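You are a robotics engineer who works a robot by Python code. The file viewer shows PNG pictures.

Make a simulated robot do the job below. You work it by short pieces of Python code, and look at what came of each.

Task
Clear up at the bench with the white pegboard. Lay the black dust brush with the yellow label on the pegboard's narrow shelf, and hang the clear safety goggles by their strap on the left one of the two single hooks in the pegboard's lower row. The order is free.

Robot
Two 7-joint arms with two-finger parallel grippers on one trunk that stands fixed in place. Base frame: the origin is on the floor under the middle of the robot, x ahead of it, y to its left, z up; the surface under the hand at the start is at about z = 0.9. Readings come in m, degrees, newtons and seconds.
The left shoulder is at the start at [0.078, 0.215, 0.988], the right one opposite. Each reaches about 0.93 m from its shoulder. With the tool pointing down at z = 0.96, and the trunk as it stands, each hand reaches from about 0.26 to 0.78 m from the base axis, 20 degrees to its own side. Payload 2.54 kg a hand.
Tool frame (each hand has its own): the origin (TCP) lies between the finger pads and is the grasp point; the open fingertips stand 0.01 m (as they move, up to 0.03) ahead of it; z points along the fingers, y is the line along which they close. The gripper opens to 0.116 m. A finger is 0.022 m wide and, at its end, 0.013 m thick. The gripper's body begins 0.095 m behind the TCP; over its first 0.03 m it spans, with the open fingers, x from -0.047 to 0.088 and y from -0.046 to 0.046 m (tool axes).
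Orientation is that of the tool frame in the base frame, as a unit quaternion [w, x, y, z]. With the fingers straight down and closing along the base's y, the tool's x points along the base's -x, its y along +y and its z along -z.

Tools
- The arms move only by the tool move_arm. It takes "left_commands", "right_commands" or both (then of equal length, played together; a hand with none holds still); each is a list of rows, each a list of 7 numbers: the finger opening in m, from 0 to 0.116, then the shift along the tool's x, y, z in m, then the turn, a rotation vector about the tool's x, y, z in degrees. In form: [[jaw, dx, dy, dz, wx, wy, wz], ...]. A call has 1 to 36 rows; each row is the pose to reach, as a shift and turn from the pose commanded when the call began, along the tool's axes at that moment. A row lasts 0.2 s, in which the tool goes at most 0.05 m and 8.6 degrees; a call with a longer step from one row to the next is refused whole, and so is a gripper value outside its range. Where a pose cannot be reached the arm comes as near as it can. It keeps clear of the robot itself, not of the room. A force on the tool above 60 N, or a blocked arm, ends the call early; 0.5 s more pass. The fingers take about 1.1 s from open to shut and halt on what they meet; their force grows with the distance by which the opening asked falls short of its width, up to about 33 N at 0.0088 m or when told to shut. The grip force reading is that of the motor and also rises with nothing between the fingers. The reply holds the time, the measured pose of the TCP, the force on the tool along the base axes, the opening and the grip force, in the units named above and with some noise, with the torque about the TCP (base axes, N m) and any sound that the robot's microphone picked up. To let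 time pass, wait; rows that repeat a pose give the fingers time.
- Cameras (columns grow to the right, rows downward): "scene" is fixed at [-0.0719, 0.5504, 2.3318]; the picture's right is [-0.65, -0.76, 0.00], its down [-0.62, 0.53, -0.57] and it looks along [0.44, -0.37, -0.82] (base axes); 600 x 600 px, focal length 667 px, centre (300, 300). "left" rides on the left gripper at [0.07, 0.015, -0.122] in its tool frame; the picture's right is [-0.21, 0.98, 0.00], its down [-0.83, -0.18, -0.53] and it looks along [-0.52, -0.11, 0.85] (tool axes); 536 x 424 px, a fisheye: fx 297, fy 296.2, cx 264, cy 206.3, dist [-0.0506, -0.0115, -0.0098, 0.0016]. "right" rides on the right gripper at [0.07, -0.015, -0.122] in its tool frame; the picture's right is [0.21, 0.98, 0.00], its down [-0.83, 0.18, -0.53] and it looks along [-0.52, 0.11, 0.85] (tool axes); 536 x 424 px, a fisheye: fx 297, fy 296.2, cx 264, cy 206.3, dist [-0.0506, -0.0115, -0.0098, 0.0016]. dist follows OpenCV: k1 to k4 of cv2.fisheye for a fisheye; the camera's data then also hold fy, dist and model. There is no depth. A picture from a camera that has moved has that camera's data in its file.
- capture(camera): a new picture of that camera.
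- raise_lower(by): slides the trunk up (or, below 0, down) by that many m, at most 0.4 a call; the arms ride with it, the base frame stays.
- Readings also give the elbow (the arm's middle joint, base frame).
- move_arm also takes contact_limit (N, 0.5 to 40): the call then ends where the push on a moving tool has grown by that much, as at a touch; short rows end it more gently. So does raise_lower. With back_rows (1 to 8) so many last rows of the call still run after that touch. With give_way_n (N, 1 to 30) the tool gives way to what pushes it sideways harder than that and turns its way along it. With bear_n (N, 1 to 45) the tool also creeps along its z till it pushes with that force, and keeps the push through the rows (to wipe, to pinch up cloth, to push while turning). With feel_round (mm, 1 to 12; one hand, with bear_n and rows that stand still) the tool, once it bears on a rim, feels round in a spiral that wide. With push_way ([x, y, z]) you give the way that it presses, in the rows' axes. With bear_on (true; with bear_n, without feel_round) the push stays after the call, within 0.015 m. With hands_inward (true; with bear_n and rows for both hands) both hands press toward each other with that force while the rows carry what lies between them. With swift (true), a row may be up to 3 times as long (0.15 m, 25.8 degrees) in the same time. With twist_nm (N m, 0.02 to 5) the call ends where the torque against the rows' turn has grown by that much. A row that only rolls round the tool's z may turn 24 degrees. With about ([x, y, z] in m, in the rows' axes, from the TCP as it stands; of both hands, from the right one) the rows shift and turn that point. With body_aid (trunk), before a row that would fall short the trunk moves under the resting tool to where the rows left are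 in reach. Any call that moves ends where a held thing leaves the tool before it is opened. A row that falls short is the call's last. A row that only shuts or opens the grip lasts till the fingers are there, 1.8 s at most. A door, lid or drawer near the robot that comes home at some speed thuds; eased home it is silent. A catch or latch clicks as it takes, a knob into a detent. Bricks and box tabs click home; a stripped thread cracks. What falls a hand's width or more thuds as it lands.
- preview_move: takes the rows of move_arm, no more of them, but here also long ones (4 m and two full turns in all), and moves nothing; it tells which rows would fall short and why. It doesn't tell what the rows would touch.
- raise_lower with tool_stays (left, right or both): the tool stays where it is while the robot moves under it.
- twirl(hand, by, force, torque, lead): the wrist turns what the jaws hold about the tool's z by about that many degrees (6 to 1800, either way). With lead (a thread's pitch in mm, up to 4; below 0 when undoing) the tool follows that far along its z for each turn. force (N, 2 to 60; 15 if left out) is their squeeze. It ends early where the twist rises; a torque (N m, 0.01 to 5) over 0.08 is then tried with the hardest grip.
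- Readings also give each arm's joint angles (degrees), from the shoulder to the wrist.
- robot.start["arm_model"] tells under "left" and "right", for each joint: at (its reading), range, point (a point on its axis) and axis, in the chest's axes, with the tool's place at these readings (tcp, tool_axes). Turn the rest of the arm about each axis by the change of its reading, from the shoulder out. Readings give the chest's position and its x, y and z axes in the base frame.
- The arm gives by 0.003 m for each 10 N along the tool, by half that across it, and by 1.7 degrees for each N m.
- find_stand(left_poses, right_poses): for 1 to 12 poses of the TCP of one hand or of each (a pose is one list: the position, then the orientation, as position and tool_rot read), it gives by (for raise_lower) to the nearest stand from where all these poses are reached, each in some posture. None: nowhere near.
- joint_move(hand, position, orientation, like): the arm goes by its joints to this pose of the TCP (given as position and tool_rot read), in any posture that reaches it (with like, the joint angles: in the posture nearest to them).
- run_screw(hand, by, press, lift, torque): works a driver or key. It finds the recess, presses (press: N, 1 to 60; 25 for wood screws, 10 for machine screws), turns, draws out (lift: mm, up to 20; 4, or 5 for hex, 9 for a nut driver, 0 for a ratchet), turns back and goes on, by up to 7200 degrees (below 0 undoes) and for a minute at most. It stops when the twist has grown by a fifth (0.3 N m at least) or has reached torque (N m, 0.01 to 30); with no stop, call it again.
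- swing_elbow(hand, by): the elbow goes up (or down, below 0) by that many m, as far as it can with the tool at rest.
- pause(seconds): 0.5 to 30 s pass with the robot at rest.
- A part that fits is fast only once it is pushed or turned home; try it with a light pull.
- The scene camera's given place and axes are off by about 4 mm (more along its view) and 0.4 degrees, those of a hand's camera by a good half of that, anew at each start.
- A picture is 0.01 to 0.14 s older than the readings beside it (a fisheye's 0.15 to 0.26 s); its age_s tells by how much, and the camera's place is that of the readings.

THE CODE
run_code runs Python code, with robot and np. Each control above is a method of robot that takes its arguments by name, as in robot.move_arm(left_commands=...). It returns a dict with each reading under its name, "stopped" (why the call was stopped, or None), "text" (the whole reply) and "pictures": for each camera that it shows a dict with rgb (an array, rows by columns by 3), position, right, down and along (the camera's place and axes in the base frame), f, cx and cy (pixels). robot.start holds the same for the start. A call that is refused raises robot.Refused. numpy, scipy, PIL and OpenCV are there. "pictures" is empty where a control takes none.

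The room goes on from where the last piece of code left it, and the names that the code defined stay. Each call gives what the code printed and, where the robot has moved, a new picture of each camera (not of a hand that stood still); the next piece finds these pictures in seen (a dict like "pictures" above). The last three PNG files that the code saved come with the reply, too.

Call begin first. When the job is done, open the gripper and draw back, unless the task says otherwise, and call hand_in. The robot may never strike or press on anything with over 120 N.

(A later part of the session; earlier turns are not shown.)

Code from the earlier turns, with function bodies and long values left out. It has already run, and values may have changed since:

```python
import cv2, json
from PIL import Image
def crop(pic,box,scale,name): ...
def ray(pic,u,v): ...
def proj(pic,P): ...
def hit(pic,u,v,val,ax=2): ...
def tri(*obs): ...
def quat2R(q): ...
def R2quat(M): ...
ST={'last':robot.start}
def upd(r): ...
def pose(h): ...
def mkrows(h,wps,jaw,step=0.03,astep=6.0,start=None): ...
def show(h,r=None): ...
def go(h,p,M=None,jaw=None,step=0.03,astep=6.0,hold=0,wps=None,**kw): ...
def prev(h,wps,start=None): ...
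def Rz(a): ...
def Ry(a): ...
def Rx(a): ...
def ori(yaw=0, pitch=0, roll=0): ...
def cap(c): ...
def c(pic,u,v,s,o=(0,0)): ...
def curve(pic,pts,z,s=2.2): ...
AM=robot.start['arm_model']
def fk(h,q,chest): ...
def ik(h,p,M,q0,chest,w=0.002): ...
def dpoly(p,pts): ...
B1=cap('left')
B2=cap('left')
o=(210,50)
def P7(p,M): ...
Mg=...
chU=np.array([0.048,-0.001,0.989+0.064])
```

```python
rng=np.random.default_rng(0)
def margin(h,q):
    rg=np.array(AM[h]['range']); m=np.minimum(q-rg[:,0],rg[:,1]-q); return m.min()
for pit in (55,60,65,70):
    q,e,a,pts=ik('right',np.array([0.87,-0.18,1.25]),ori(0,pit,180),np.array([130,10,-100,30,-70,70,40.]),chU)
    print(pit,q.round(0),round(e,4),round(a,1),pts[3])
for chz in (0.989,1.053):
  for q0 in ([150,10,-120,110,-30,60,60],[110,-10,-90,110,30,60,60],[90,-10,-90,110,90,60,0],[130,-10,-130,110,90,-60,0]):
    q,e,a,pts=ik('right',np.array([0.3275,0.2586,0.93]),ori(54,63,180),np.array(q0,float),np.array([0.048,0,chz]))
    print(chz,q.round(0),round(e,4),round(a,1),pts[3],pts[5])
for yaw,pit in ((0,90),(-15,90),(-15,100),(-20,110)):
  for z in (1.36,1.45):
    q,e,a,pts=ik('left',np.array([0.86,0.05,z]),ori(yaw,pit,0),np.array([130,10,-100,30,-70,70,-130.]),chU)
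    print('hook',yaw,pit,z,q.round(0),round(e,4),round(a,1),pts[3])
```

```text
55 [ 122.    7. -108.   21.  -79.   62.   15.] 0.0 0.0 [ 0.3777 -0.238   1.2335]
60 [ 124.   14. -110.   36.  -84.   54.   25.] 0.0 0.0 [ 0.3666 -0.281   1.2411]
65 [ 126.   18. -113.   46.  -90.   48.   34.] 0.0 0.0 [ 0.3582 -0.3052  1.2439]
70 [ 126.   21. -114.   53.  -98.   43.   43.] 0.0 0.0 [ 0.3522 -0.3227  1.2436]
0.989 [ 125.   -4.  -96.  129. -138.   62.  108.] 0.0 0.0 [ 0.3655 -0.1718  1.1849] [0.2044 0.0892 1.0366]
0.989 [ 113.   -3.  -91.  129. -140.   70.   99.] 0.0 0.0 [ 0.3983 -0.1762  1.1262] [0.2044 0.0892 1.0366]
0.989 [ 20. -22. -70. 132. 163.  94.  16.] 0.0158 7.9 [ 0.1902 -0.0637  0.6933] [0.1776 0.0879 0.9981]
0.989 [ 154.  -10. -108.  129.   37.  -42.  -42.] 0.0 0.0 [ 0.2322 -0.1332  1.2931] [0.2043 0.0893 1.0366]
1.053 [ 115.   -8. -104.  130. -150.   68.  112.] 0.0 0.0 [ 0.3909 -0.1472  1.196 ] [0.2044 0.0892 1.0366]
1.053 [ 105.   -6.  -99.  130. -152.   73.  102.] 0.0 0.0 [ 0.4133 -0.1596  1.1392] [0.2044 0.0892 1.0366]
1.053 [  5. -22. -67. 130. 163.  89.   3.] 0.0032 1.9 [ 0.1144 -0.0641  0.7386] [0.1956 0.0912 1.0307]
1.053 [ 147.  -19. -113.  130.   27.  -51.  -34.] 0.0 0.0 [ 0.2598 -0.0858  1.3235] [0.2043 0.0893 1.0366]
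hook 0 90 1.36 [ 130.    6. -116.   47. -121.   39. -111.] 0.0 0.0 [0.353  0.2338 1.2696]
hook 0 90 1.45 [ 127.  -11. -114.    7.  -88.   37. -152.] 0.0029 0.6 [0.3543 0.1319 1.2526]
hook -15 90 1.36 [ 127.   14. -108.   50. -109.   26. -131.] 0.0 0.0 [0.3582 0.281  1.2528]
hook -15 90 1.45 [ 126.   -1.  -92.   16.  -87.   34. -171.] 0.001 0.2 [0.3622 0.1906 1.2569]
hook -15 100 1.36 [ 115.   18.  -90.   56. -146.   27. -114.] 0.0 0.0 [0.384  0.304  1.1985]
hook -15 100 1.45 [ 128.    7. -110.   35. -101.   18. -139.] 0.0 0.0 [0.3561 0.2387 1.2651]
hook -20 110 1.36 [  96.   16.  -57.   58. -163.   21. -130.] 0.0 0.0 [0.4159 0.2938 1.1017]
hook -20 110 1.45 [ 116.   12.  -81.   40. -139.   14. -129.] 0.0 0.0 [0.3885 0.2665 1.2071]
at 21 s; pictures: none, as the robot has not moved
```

```python
upd(robot.raise_lower(by=0.064)); print(ST['last']['chest position'],ST['last']['trunk travel left (down, up)'])
wp=[([0.42,0.32,1.24],ori(10,35)),([0.45,0.55,1.27],ori(25,50))]
rr=prev('left',wp)
if 'every row' in rr['text']: go('left',None,wps=wp)
ch=np.array(ST['last']['chest position'])
q0=np.array(ST['last']['right_joint angles'])
pT=np.array([0.42,-0.16,1.17]);MT=ori(20,30,180)
q1,e,a,pts=ik('right',pT,MT,np.array([140,40,-110,100,-50,90,45.]),ch);print(q1,e,a)
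for t in np.linspace(0,1,11):
    p,M,pts=fk('right',q0+(q1-q0)*t,ch);print(round(t,1),p.round(2),'elb',pts[3].round(2),'wr',pts[5].round(2))
```

```text
[0.0484, 0.0009, 1.0521] [-0.289, 0.0]
5 every row is in reach
left t 25.5 p [0.4491 0.5516 1.2711] z [ 0.694  0.322 -0.644] x [-0.584 -0.27  -0.765] F [0.8, 0.7, -0.1] T [0.05, 0.01, 0.01] w 0.116 g 0.1 J [154.3, 78.0, -94.3, 94.5, -104.1, 107.0, -151.2] elb [0.1206, 0.5551, 1.1372] stopped None
[ 153.9969   54.5448 -101.5554  116.8537  -59.2945   87.9633   44.4422] 2.2489304898628718e-06 0.0009895739166745068
0.0 [ 0.36 -0.21  1.19] elb [ 0.12 -0.44  1.32] wr [ 0.36 -0.21  1.42]
0.1 [ 0.35 -0.29  1.2 ] elb [ 0.06 -0.48  1.28] wr [ 0.31 -0.31  1.43]
0.2 [ 0.33 -0.34  1.19] elb [ 0.01 -0.51  1.23] wr [ 0.28 -0.4   1.42]
0.3 [ 0.33 -0.37  1.17] elb [ 0.   -0.54  1.17] wr [ 0.26 -0.46  1.38]
0.4 [ 0.35 -0.38  1.15] elb [ 0.02 -0.55  1.11] wr [ 0.26 -0.49  1.34]
0.5 [ 0.37 -0.35  1.14] elb [ 0.06 -0.56  1.08] wr [ 0.29 -0.48  1.32]
0.6 [ 0.39 -0.31  1.14] elb [ 0.1  -0.56  1.07] wr [ 0.32 -0.45  1.31]
0.7 [ 0.41 -0.26  1.15] elb [ 0.15 -0.56  1.09] wr [ 0.34 -0.4   1.32]
0.8 [ 0.42 -0.21  1.15] elb [ 0.19 -0.54  1.13] wr [ 0.34 -0.33  1.34]
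0.9 [ 0.42 -0.17  1.16] elb [ 0.2  -0.52  1.19] wr [ 0.33 -0.26  1.36]
1.0 [ 0.42 -0.16  1.17] elb [ 0.18 -0.49  1.25] wr [ 0.31 -0.2   1.37]
at 25 s; pictures: scene, right, left
```

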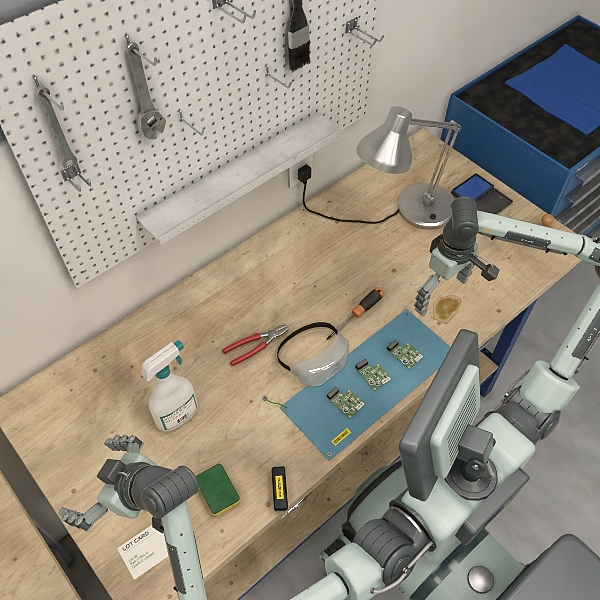

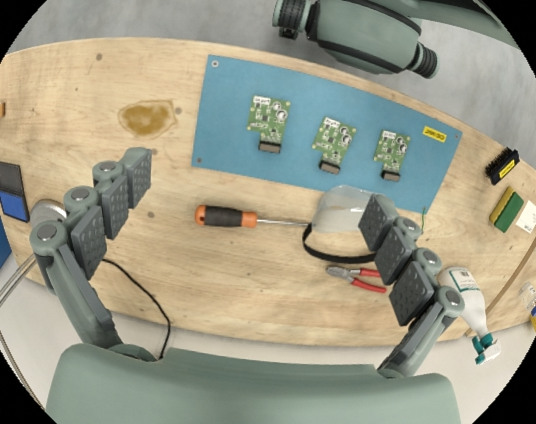

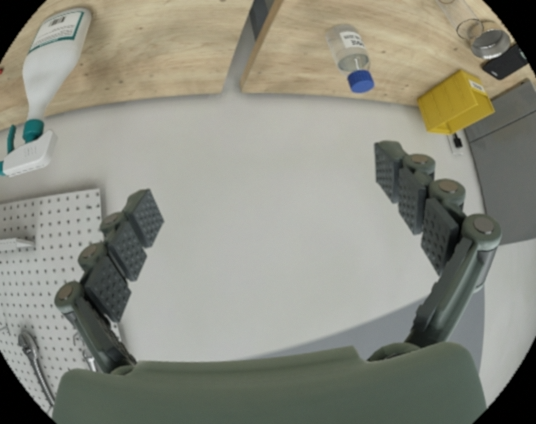

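```python
upd(robot.joint_move(hand='right',position=list(map(float,pT)),orientation=R2quat(MT),like=list(map(float,q1)))); show('right')
PIT=63
Mg=ori(54,PIT,180); zg=Mg[:,2]
Bc=np.array([0.3275,0.2586,0.9275])
wp=[([0.42,0.05,1.10],ori(45,50,180)),([0.35,0.24,1.03],Mg),(Bc+[0,0,0.05],Mg),(Bc,Mg)]
rr=prev('right',wp)
```

```text
Traceback (most recent call last):
  File "code20", line 2, in <module>
    upd(robot.joint_move(hand='right',position=list(map(float,pT)),orientation=R2quat(MT),like=list(map(float,q1)))); show('right')
        ~~~~~~~~~~~~~~~~^^^^^^^^^^^^^^^^^^^^^^^^^^^^^^^^^^^^^^^^^^^^^^^^^^^^^^^^^^^^^^^^^^^^^^^^^^^^^^^^^^^^^^^^^^^
Refused: it found no way there; nothing moved
at 25 s; pictures: scene
```

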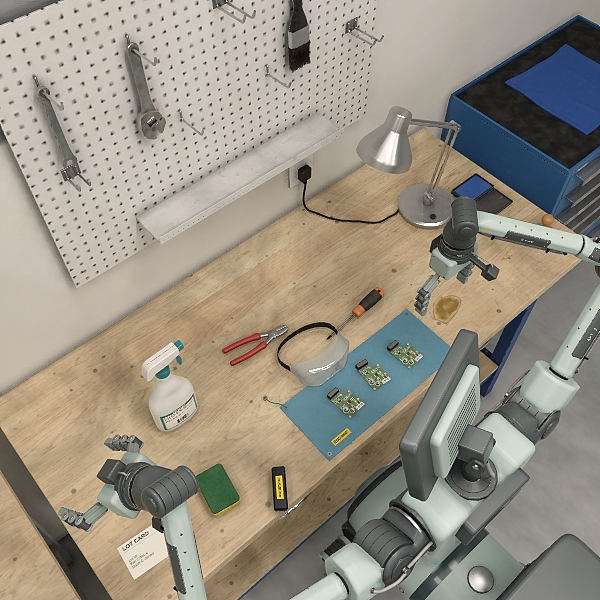

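```python
def jm(h,q):
    p,M,_=fk(h,q,np.array(ST['last']['chest position']))
    upd(robot.joint_move(hand=h,position=list(map(float,p)),orientation=R2quat(M),like=list(map(float,q)))); show(h)
for t in (0.3,0.65,1.0):
    jm('right',q0+(q1-q0)*t)
```

```text
right t 27.8 p [ 0.3338 -0.372   1.1746] z [ 0.329  0.354 -0.875] x [-0.334  0.911  0.242] F [-0.8, -0.4, -0.2] T [0.01, -0.03, 0.02] w 0.1159 g 0.1 J [41.8, 119.6, -1.6, 106.7, -36.5, 95.4, -86.1] elb [-0.0208, -0.5232, 1.1956] stopped None
right t 29.3 p [ 0.4032 -0.2874  1.14  ] z [ 0.311  0.592 -0.743] x [0.332 0.665 0.669] F [-0.5, 0.0, -0.3] T [-0.01, -0.05, -0.02] w 0.1159 g 0.0 J [26.7, 119.8, 0.2, 111.4, -24.7, 73.6, -44.3] elb [0.0188, -0.5198, 1.2145] stopped None
Traceback (most recent call last):
  File "code21", line 6, in <module>
    jm('right',q0+(q1-q0)*t)
    ~~^^^^^^^^^^^^^^^^^^^^^^
  File "code21", line 4, in jm
    upd(robot.joint_move(hand=h,position=list(map(float,p)),orientation=R2quat(M),like=list(map(float,q)))); show(h)
        ~~~~~~~~~~~~~~~~^^^^^^^^^^^^^^^^^^^^^^^^^^^^^^^^^^^^^^^^^^^^^^^^^^^^^^^^^^^^^^^^^^^^^^^^^^^^^^^^^^
Refused: it found no way there; nothing moved
at 29 s; pictures: scene, right
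```

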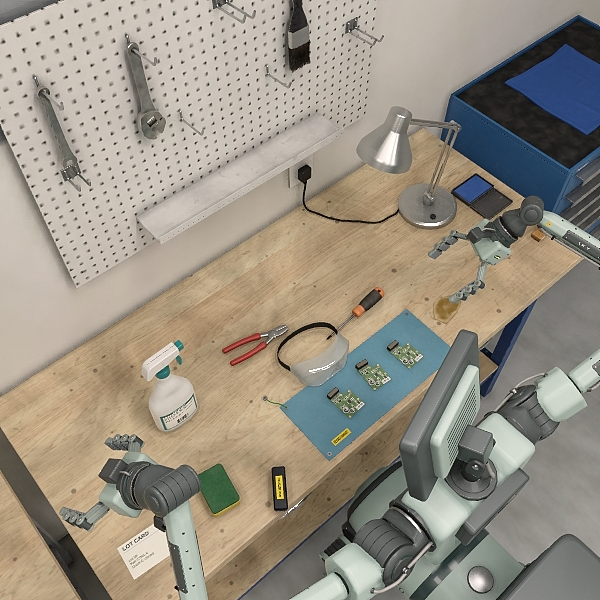

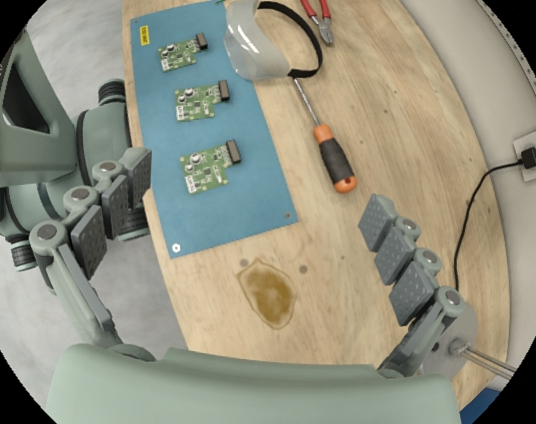

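```python
PIT=63
Mg=ori(54,PIT,180); zg=Mg[:,2]
Bc=np.array([0.3275,0.2586,0.9275])
wp=[([0.42,0.05,1.10],ori(45,50,180)),([0.35,0.24,1.03],Mg),(Bc+[0,0,0.05],Mg),(Bc,Mg)]
rr=prev('right',wp)
rr=prev('right',[([0.5,-0.15,1.2],ori(0,60,180)),([0.87,-0.17,1.28],ori(0,63,180))])
qn=np.array(ST['last']['right_joint angles'])
ch=np.array(ST['last']['chest position'])
for qq in ([60,100,-20,111,-40,80,-30],[80,80,-40,111,-50,85,-10],[110,65,-65,111,-55,85,10],[135,55,-88,111,-55,85,30]):
    p,M,pts=fk('right',np.array(qq,float),ch);print(qq,p.round(2),M[:,2].round(2),pts[3].round(2),pts[5].round(2))
```

```text
10 right hand would fall short: row 6, 7, 8, 9, 10 (row 6: joint 2 at its end (1 is at the shoulder); short by 0.033 m and 2.0 degrees; another posture of the arm reaches the last pose; with body_aid the robot looks for a place from which the rows are in reach)
10 right hand would fall short: row 9, 10 (row 9: joint 2 at its end (1 is at the shoulder); short by 0.048 m and 0.0 degrees; another posture of the arm reaches the last pose; with body_aid the robot looks for a place from which the rows are in reach)
[60, 100, -20, 111, -40, 80, -30] [ 0.41 -0.32  1.15] [ 0.43  0.66 -0.62] [ 0.04 -0.56  1.1 ] [ 0.3  -0.48  1.3 ]
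[80, 80, -40, 111, -50, 85, -10] [ 0.44 -0.25  1.11] [ 0.26  0.7  -0.66] [ 0.15 -0.56  1.05] [ 0.38 -0.42  1.27]
[110, 65, -65, 111, -55, 85, 10] [ 0.45 -0.16  1.14] [ 0.24  0.61 -0.75] [ 0.23 -0.52  1.12] [ 0.39 -0.31  1.32]
[135, 55, -88, 111, -55, 85, 30] [ 0.44 -0.12  1.16] [ 0.3   0.41 -0.86] [ 0.23 -0.49  1.21] [ 0.37 -0.22  1.36]
at 29 s; pictures: scene
```

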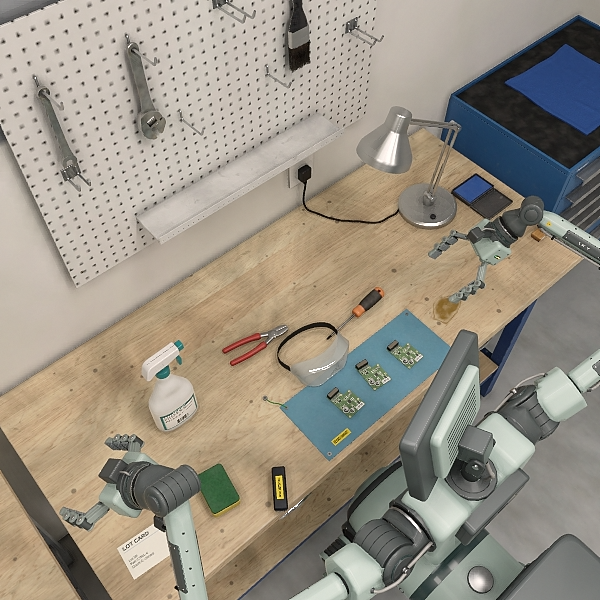

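```python
for qq in ([135,55,-88,111,-55,85,30],[125,45,-85,105,-60,80,20],[110,65,-65,111,-55,85,10]):
    try:
        jm('right',np.array(qq,float))
        if ST['last']['right_joint angles'][1]<90: break
    except robot.Refused as e: print(qq,e)
```

```text
[135, 55, -88, 111, -55, 85, 30] it found no way there; nothing moved
[125, 45, -85, 105, -60, 80, 20] it found no way there; nothing moved
[110, 65, -65, 111, -55, 85, 10] it found no way there; nothing moved
at 29 s; pictures: scene
```

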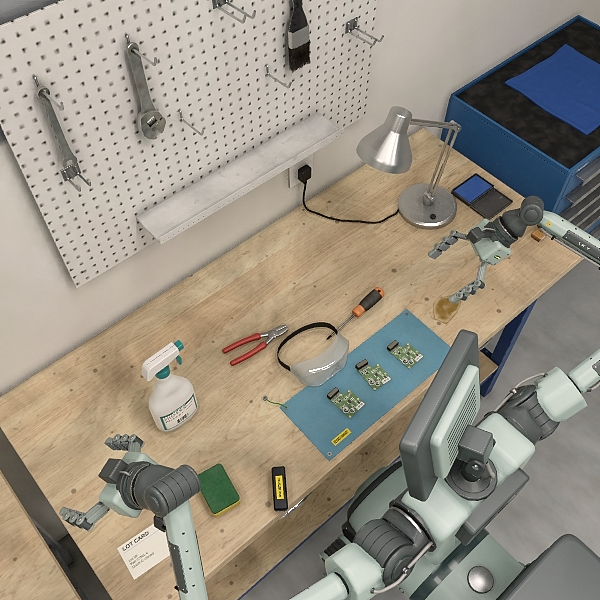

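```python
def pathinfo(h,qa,qb):
    ps=np.array([fk(h,qa+(qb-qa)*t,ch)[0] for t in np.linspace(0,1,15)])
    a,b=ps[0],ps[-1];d=b-a
    dev=max(np.linalg.norm(p-a-np.clip((p-a)@d/(d@d),0,1)*d) for p in ps)
    return 'end',b.round(2),'dev',round(dev,3),'sag',round(min(a[2],b[2])-ps[:,2].min(),3)
for qq in ([135,55,-88,111,-55,85,30],[125,45,-85,105,-60,80,20],[110,65,-65,111,-55,85,10],[150,45,-105,111,-45,85,40]):
    print(qq,pathinfo('right',qn,np.array(qq,float)))
print(pathinfo('right',q0,q1))
print(robot.joint_move.__doc__)
```

```text
[135, 55, -88, 111, -55, 85, 30] ('end', array([ 0.44, -0.12,  1.16]), 'dev', np.float64(0.03), 'sag', np.float64(0.017))
[125, 45, -85, 105, -60, 80, 20] ('end', array([ 0.49, -0.06,  1.13]), 'dev', np.float64(0.05), 'sag', np.float64(0.02))
[110, 65, -65, 111, -55, 85, 10] ('end', array([ 0.45, -0.16,  1.14]), 'dev', np.float64(0.031), 'sag', np.float64(0.02))
[150, 45, -105, 111, -45, 85, 40] ('end', array([ 0.4 , -0.1 ,  1.14]), 'dev', np.float64(0.023), 'sag', np.float64(0.011))
('end', array([ 0.42, -0.16,  1.17]), 'dev', np.float64(0.166), 'sag', np.float64(0.032))
None
at 29 s; pictures: none, as the robot has not moved
```

```python
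r=upd(robot.swing_elbow(hand='right',by=-0.14)); show('right'); print(r['text'][-400:])
```

```text
right t 31.9 p [ 0.403  -0.2875  1.1395] z [ 0.314  0.595 -0.74 ] x [0.327 0.664 0.673] F [0.1, 0.6, -0.4] T [0.0, -0.01, 0.0] w 0.1159 g 0.0 J [-40.6, 95.5, 87.0, 111.3, -47.3, 91.0, -20.8] elb [0.1133, -0.5622, 1.086] stopped None
 0.794, 0.49, 0.311]
right_contact_force: [0.1, 0.6, -0.4]
right_torque: [0.0, -0.01, 0.0]
right_grip_width: 0.1159
right_grasp_force: 0.0
right_joint angles: [-40.6, 95.5, 87.0, 111.3, -47.3, 91.0, -20.8]
right_elbow: [0.1133, -0.5622, 1.086]
trunk travel left (down, up): [-0.289, 0.0]
chest position: [0.0478, -0.0003, 1.0484]
chest axes: [[1.0, 0.0, 0.0], [0.0, 1.0, 0.0001], [0.0, -0.0001, 1.0]]
at 32 s; pictures: scene
```

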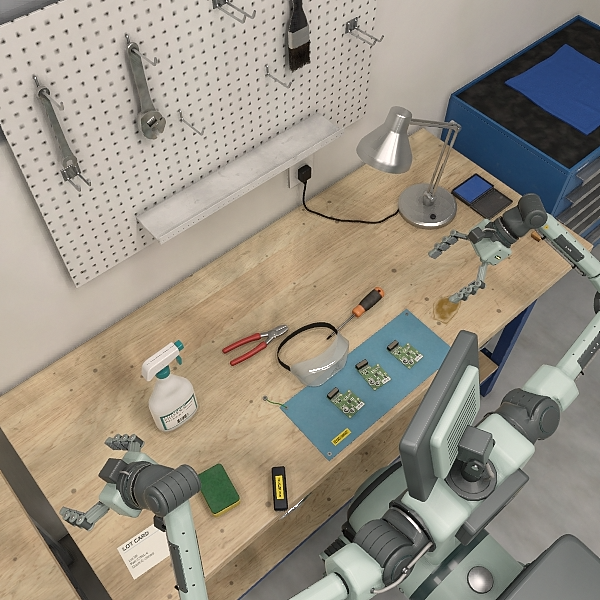

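```python
qn=np.array(ST['last']['right_joint angles']); ch=np.array(ST['last']['chest position'])
for qq in ([139,80,-93,111,-47,91,-20],[135,65,-90,111,-50,88,-10],[150,55,-105,111,-50,88,10]):
    print(pathinfo('right',qn,np.array(qq,float)))
    try:
        jm('right',np.array(qq,float))
        qn=np.array(ST['last']['right_joint angles'])
        if qn[0]>90: break
    except robot.Refused as e: print(qq,e)
```

```text
('end', array([ 0.41, -0.26,  1.14]), 'dev', np.float64(0.028), 'sag', np.float64(0.009))
[139, 80, -93, 111, -47, 91, -20] it found no way there; nothing moved
('end', array([ 0.43, -0.18,  1.14]), 'dev', np.float64(0.032), 'sag', np.float64(0.017))
[135, 65, -90, 111, -50, 88, -10] it found no way there; nothing moved
('end', array([ 0.42, -0.16,  1.15]), 'dev', np.float64(0.034), 'sag', np.float64(0.02))
right t 39.7 p [ 0.4243 -0.161   1.1455] z [ 0.264  0.277 -0.924] x [0.606 0.697 0.383] F [0.0, 0.0, -0.2] T [0.0, -0.01, 0.0] w 0.1159 g 0.0 J [146.3, 55.5, -100.4, 111.1, -51.6, 89.7, 11.4] elb [0.2009, -0.4916, 1.2256] stopped None
at 40 s; pictures: scene, right
```

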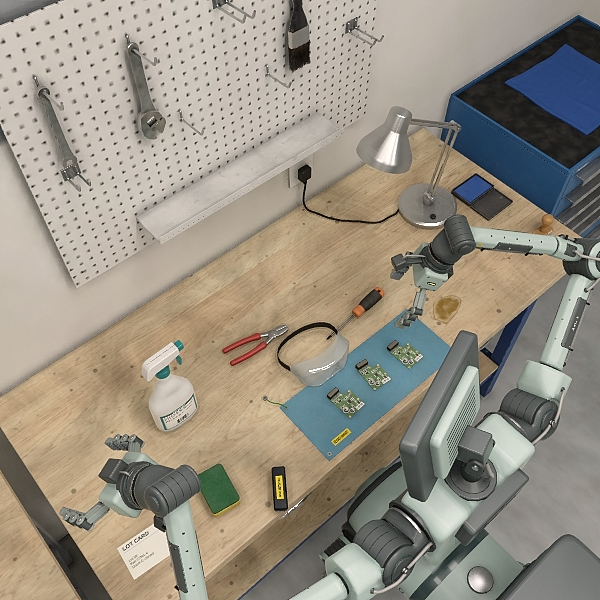

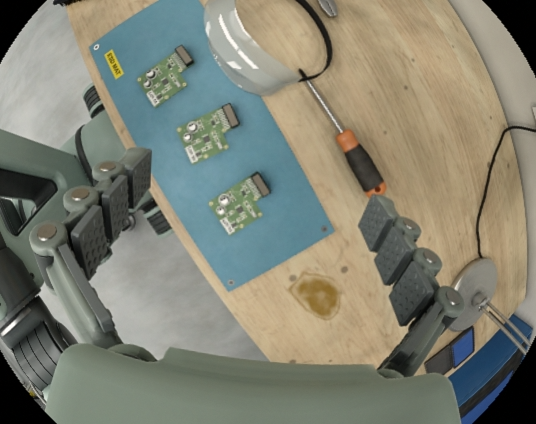

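```python
wp=[([0.42,0.05,1.10],ori(45,50,180)),([0.35,0.24,1.03],Mg),(Bc+[0,0,0.05],Mg),(Bc,Mg)]
rr=prev('right',wp)
Ms=ori(0,PIT,180)
wp2=wp+[(Bc+[0.02,0,0.1],Mg),([0.5,0.05,1.15],ori(30,PIT,180)),([0.68,-0.12,1.29],Ms),([0.875,-0.17,1.29],Ms),([0.875,-0.17,1.245],Ms)]
rr=prev('right',wp2)
```

```text
8 every row is in reach
22 every row is in reach
at 40 s; pictures: scene
```

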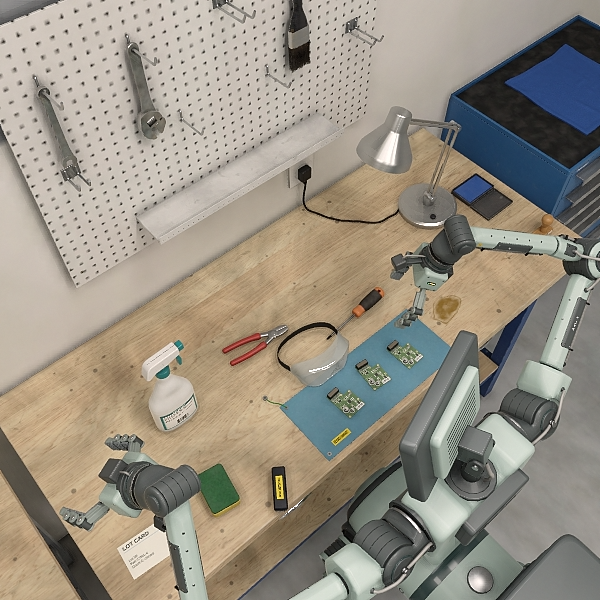

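```python
go('right',None,wps=[([0.42,0.05,1.10],ori(45,50,180)),([0.35,0.24,1.03],Mg),(Bc+[0,0,0.075],Mg)],hold=3)
B3=cap('right')
def overlay(pic,pts,name,s=2.2,box=None,lines=None):
    box=box or (0,0,pic['rgb'].shape[1],pic['rgb'].shape[0])
    im=Image.fromarray(pic['rgb']).crop(box); im=np.array(im.resize((int(im.width*s),int(im.height*s)),Image.LANCZOS))
    f=lambda P:tuple(int(round(x)) for x in (proj(pic,P)-box[:2]+.5)*s-.5)
    for P in pts: cv2.circle(im,f(P),3,(255,0,0),-1)
    for a,b in (lines or []):
        a,b=np.array(a),np.array(b)
        cv2.polylines(im,[np.array([f(a+(b-a)*t) for t in np.linspace(0,1,20)])],False,(0,255,0),1)
    Image.fromarray(im).save(name)
bc=[[0.2818,0.2744,0.935],[0.2986,0.297,0.935],[0.3733,0.2426,0.935],[0.3565,0.2204,0.935]]
overlay(B3,bc,'a.png')
```

```text
right t 44.0 p [0.3268 0.2579 1.0032] z [ 0.518  0.723 -0.457] x [0.27  0.369 0.89 ] F [-0.2, 0.5, -0.8] T [0.01, 0.0, 0.05] w 0.1159 g 0.2 J [133.9, -3.8, -98.4, 128.9, -135.8, 55.8, 113.9] elb [0.3334, -0.1712, 1.2889] stopped None
at 44 s; pictures: scene, right, a.png
```

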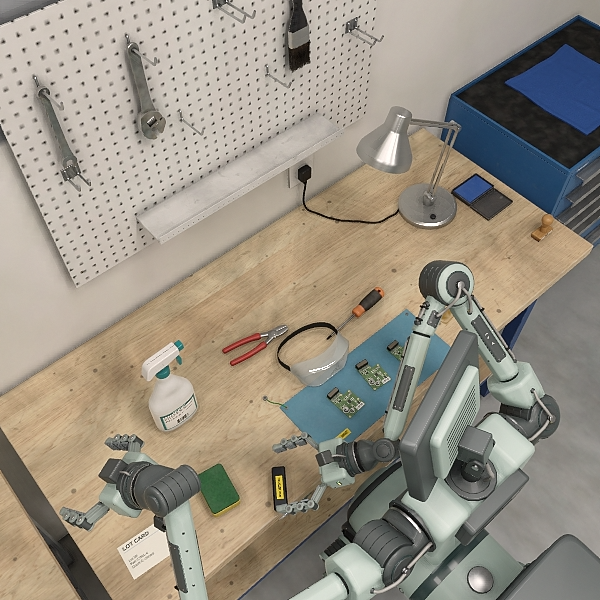

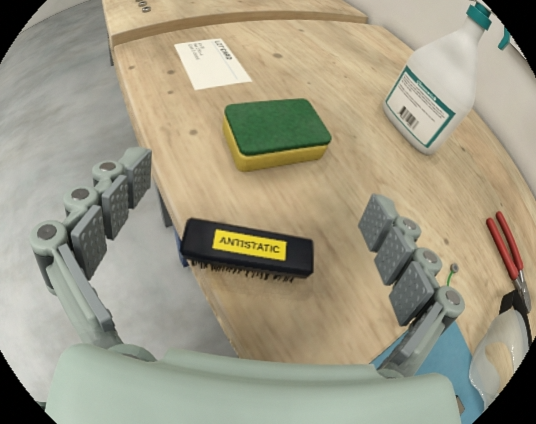

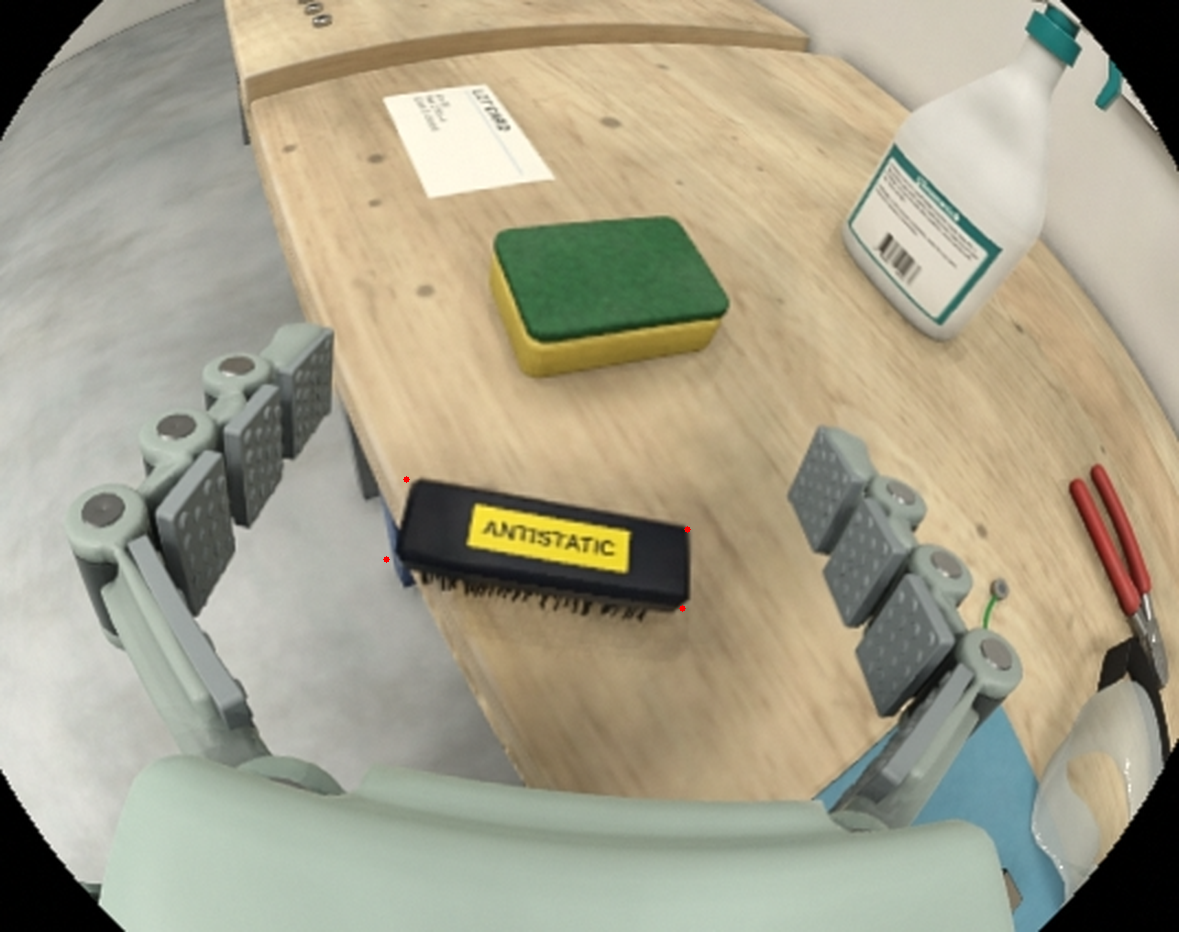

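```python
def toolhit(pic,h,u,v,s,yval,P=None):
    p,M=P or pose(h); o,d=ray(*c(pic,u,v,s)); o=M.T@(o-p); d=M.T@d
    return o+d*(yval-o[1])/d[1]
for uv in [(332,331),(330,410),(290,372),(294,457),(278,388),(240,430),(220,454),(172,516)]:
    print(uv,toolhit(B3,'right',*uv,2.2,-0.058))
for uv in [(819,428),(788,497),(850,478),(817,550)]:
    print(uv,toolhit(B3,'right',*uv,2.2,0.058))
print('label',[hit(*c(B3,u,v,2.2),0.935) for u,v in [(474,503),(630,531),(628,572),(468,546)]])
o=(210,50)
print('labelL',[hit(*c(B1,u,v,7,o),0.935) for u,v in [(540,360),(362,728),(247,685),(418,308)]])
```

```text
(332, 331) [ 0.0121 -0.058   0.0025]
(330, 410) [-0.0082 -0.058   0.0033]
(290, 372) [ 0.0136 -0.058  -0.0216]
(294, 457) [-0.0061 -0.058  -0.0202]
(278, 388) [ 0.0133 -0.058  -0.0274]
(240, 430) [ 0.0141 -0.058  -0.0435]
(220, 454) [ 0.0143 -0.058  -0.0509]
(172, 516) [ 0.0147 -0.058  -0.0667]
(819, 428) [0.0078 0.058  0.0108]
(788, 497) [-0.0137  0.058   0.0108]
(850, 478) [ 0.0082  0.058  -0.0119]
(817, 550) [-0.0115  0.058  -0.0134]
label [array([0.3148, 0.2804, 0.935 ]), array([0.3554, 0.2505, 0.935 ]), array([0.3474, 0.2389, 0.935 ]), array([0.3067, 0.268 , 0.935 ])]
labelL [array([0.3127, 0.2797, 0.935 ]), array([0.3544, 0.2494, 0.935 ]), array([0.3457, 0.237 , 0.935 ]), array([0.3037, 0.2672, 0.935 ])]
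at 44 s; pictures: none, as the robot has not moved
```

```python
Bc=np.array([0.3288,0.2594,0.9275])
pg=Bc-0.004*zg
go('right',pg,Mg,step=0.012,hold=2,contact_limit=5)
B4=cap('right'); overlay(B4,[Bc],'a.png')
```

```text
right t 47.5 p [0.3257 0.2574 0.9311] z [ 0.521  0.723 -0.454] x [0.269 0.366 0.891] F [0.0, 0.2, -0.4] T [0.0, -0.02, 0.0] w 0.1159 g 0.1 J [125.7, -10.4, -106.8, 130.1, -149.7, 62.3, 122.0] elb [0.3554, -0.1348, 1.2484] stopped None
at 48 s; pictures: scene, right, a.png
```

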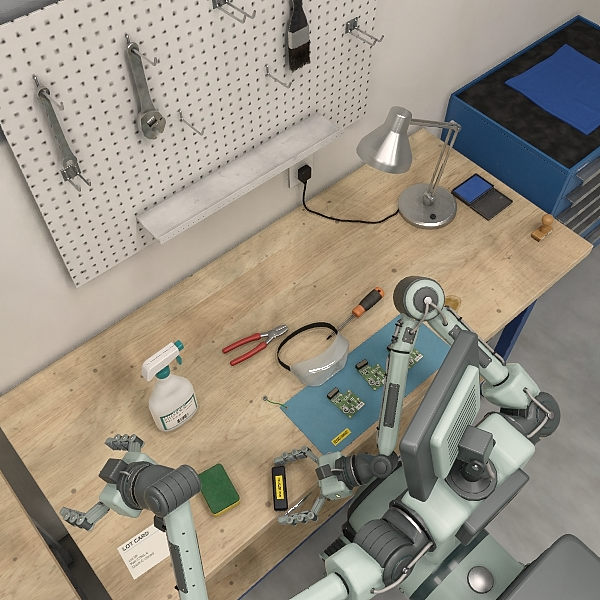

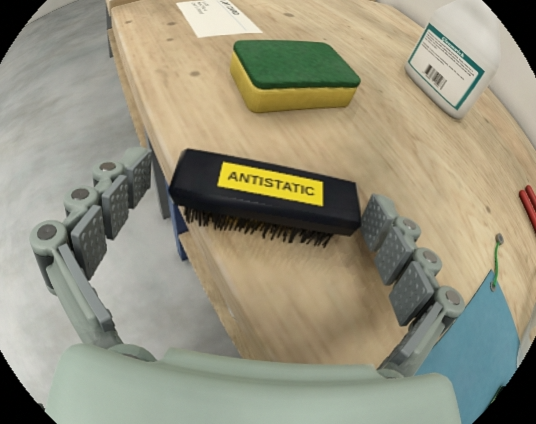

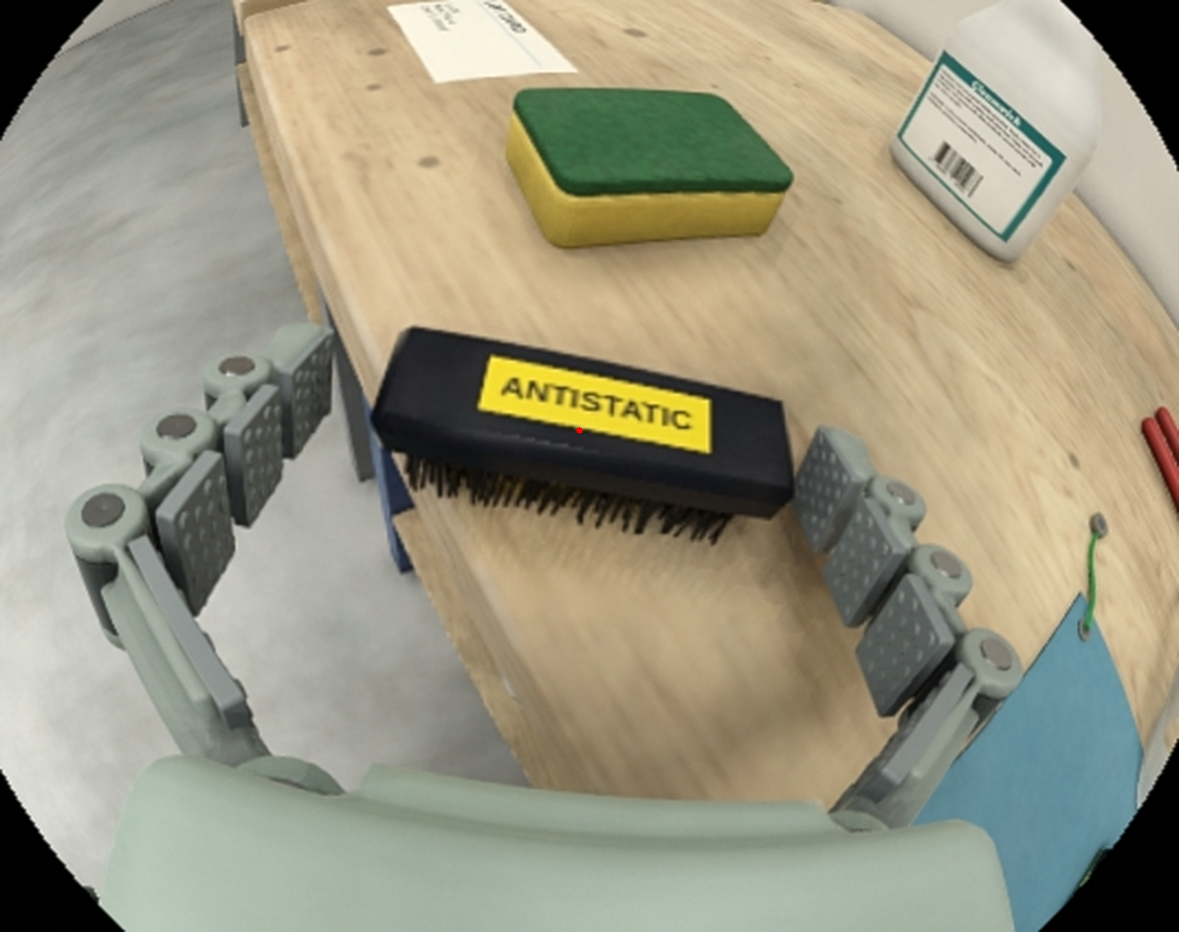

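```python
p,M=pose('right')
go('right',p+0.004*zg+0.0015*Mg[:,1]+[0,0,-0.001],Mg,jaw=0.104,hold=3)
go('right',pose('right')[0],Mg,jaw=0.082,hold=5)
B5=cap('right'); overlay(B5,[Bc],'a.png')
```

```text
right t 48.4 p [0.3287 0.2591 0.9266] z [ 0.534  0.713 -0.454] x [0.266 0.369 0.891] F [0.5, -0.4, -0.3] T [0.0, 0.0, -0.04] w 0.1039 g 0.1 J [125.5, -11.1, -107.2, 129.4, -149.6, 62.8, 121.8] elb [0.3571, -0.1281, 1.2434] stopped None
right t 49.7 p [0.3289 0.2577 0.9261] z [ 0.521  0.723 -0.454] x [0.269 0.366 0.891] F [0.2, 0.3, 1.1] T [0.0, -0.04, 0.01] w 0.0948 g 33.4 J [125.1, -10.4, -107.4, 129.5, -150.4, 62.1, 121.8] elb [0.3599, -0.1326, 1.241] stopped None
at 50 s; pictures: scene, right, a.png
```

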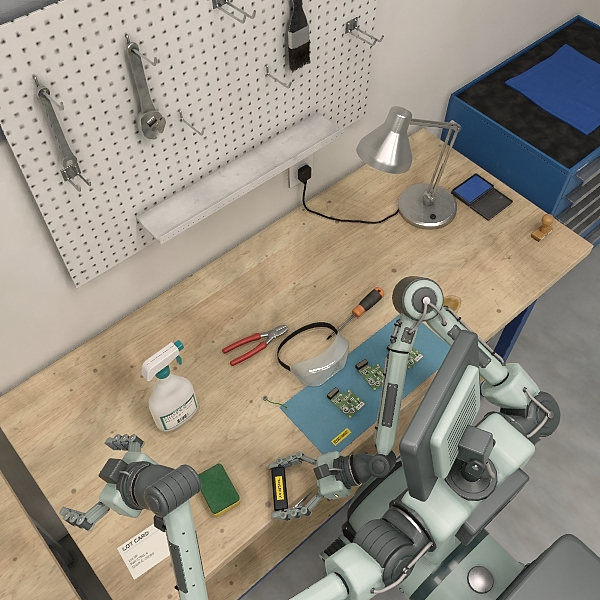

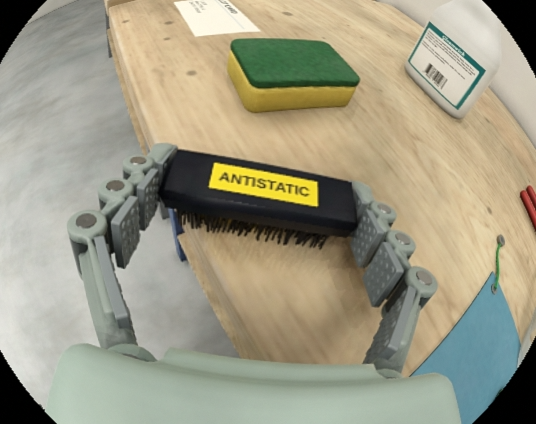

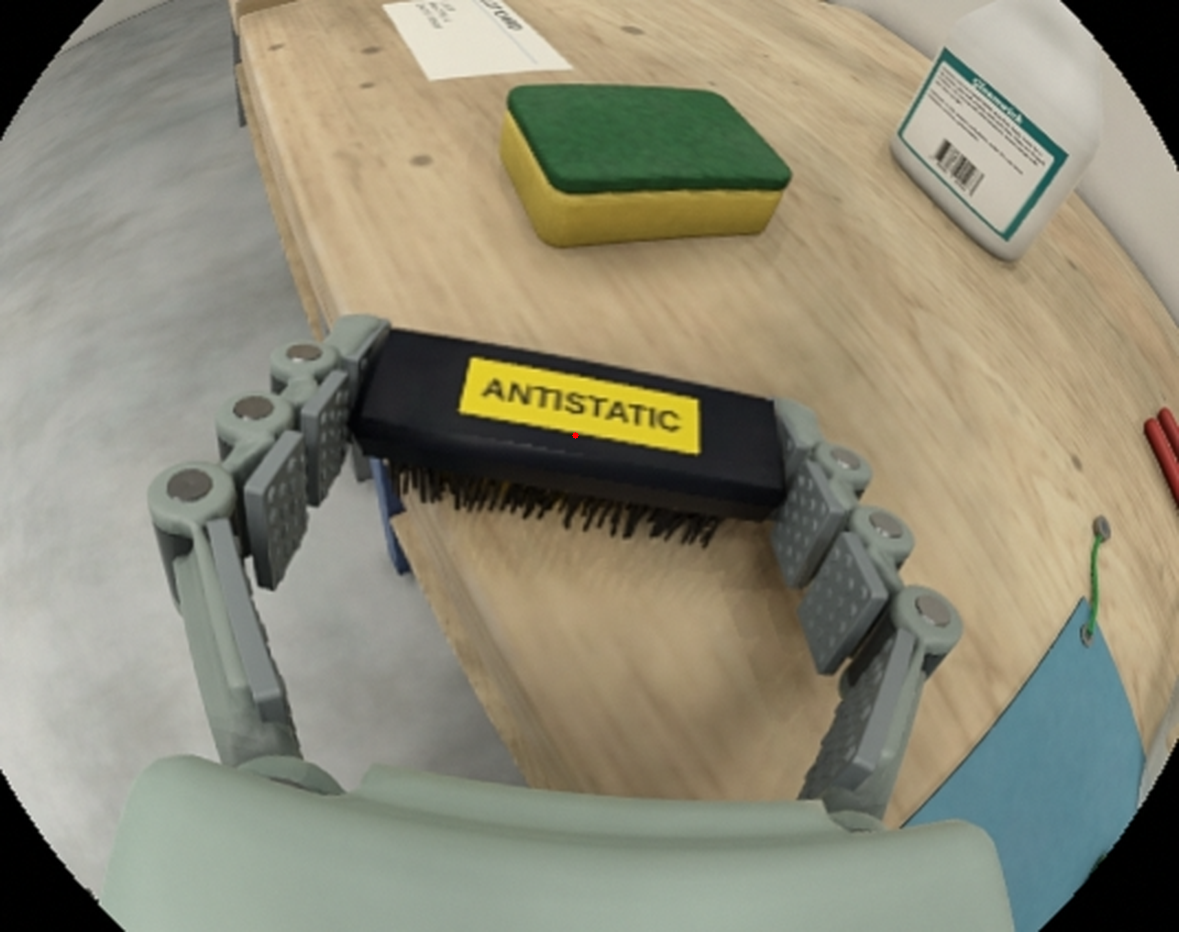

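```python
p,M=pose('right')
go('right',p+[0.005,0,0.10],Mg,step=0.02,hold=1)
assert ST['last']['right_grip_width']>0.09
go('right',None,wps=[([0.5,0.05,1.15],ori(30,PIT,180)),([0.62,-0.08,1.27],ori(5,PIT,180)),([0.74,-0.16,1.30],Ms)],hold=3)
B6=cap('right')
shelf=[([0.93,0.169,1.222],[0.93,-0.365,1.222]),([0.835,0.169,1.235],[0.835,-0.365,1.235]),([0.835,0.169,1.215],[0.835,-0.365,1.215])]
overlay(B6,[],'a.png',lines=shelf)
```

```text
right t 51.6 p [0.3343 0.2587 1.027 ] z [ 0.52   0.723 -0.455] x [0.269 0.368 0.89 ] F [-0.3, 0.5, -0.8] T [-0.01, -0.06, 0.01] w 0.0948 g 33.2 J [136.5, -1.3, -97.3, 127.2, -131.4, 52.2, 110.4] elb [0.3196, -0.1875, 1.2983] stopped None
right t 56.8 p [ 0.7377 -0.161   1.3   ] z [ 0.894  0.004 -0.447] x [ 0.447 -0.     0.894] F [0.5, -0.3, 0.2] T [0.01, -0.02, -0.03] w 0.0948 g 32.8 J [142.4, 28.0, -114.3, 73.4, -91.4, 58.9, 47.8] elb [0.2783, -0.3626, 1.2956] stopped None
at 57 s; pictures: scene, right, a.png
```

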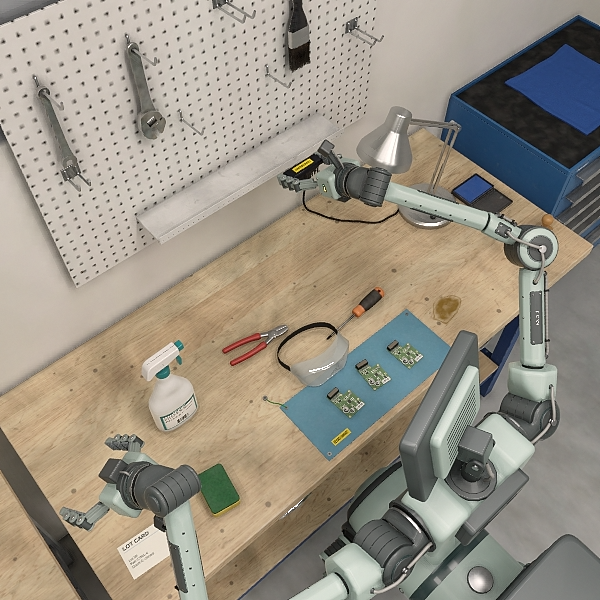

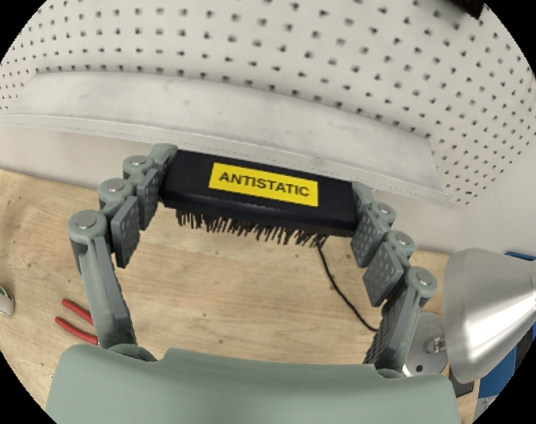

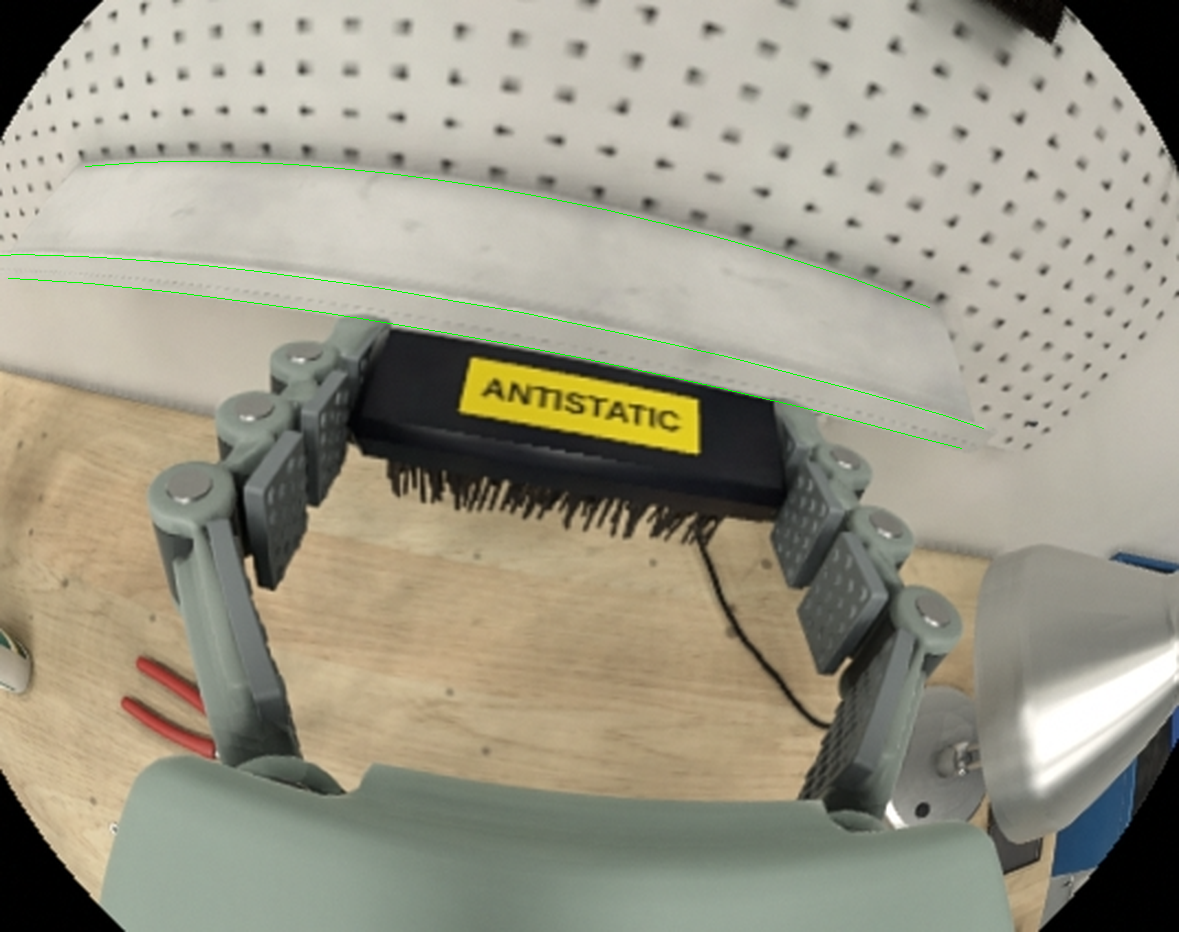

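```python
go('right',None,wps=[([0.80,-0.155,1.278],Ms),([0.878,-0.155,1.275],Ms)],step=0.015,hold=2,contact_limit=8)
assert ST['last']['stopped'] is None
go('right',[0.878,-0.155,1.256],Ms,step=0.005,hold=2,contact_limit=3)
B7=cap('right'); overlay(B7,[],'a.png',lines=shelf)
```

```text
right t 63.2 p [ 0.8796 -0.1543  1.2755] z [ 0.892 -0.003 -0.453] x [ 0.453 -0.001  0.892] F [0.0, -0.6, 0.6] T [0.02, -0.01, 0.04] w 0.0948 g 32.9 J [123.3, 7.0, -107.8, 25.9, -84.8, 54.3, 22.0] elb [0.3768, -0.2365, 1.2342] stopped None
right t 64.6 p [ 0.8761 -0.1555  1.2564] z [ 0.888 -0.001 -0.459] x [ 0.459 -0.006  0.888] F [-0.5, 0.5, -0.1] T [0.01, -0.02, -0.01] w 0.0948 g 32.9 J [123.6, 10.6, -109.4, 33.7, -86.7, 52.7, 27.4] elb [0.3724, -0.2613, 1.2331] stopped None
at 65 s; pictures: scene, right, a.png
```

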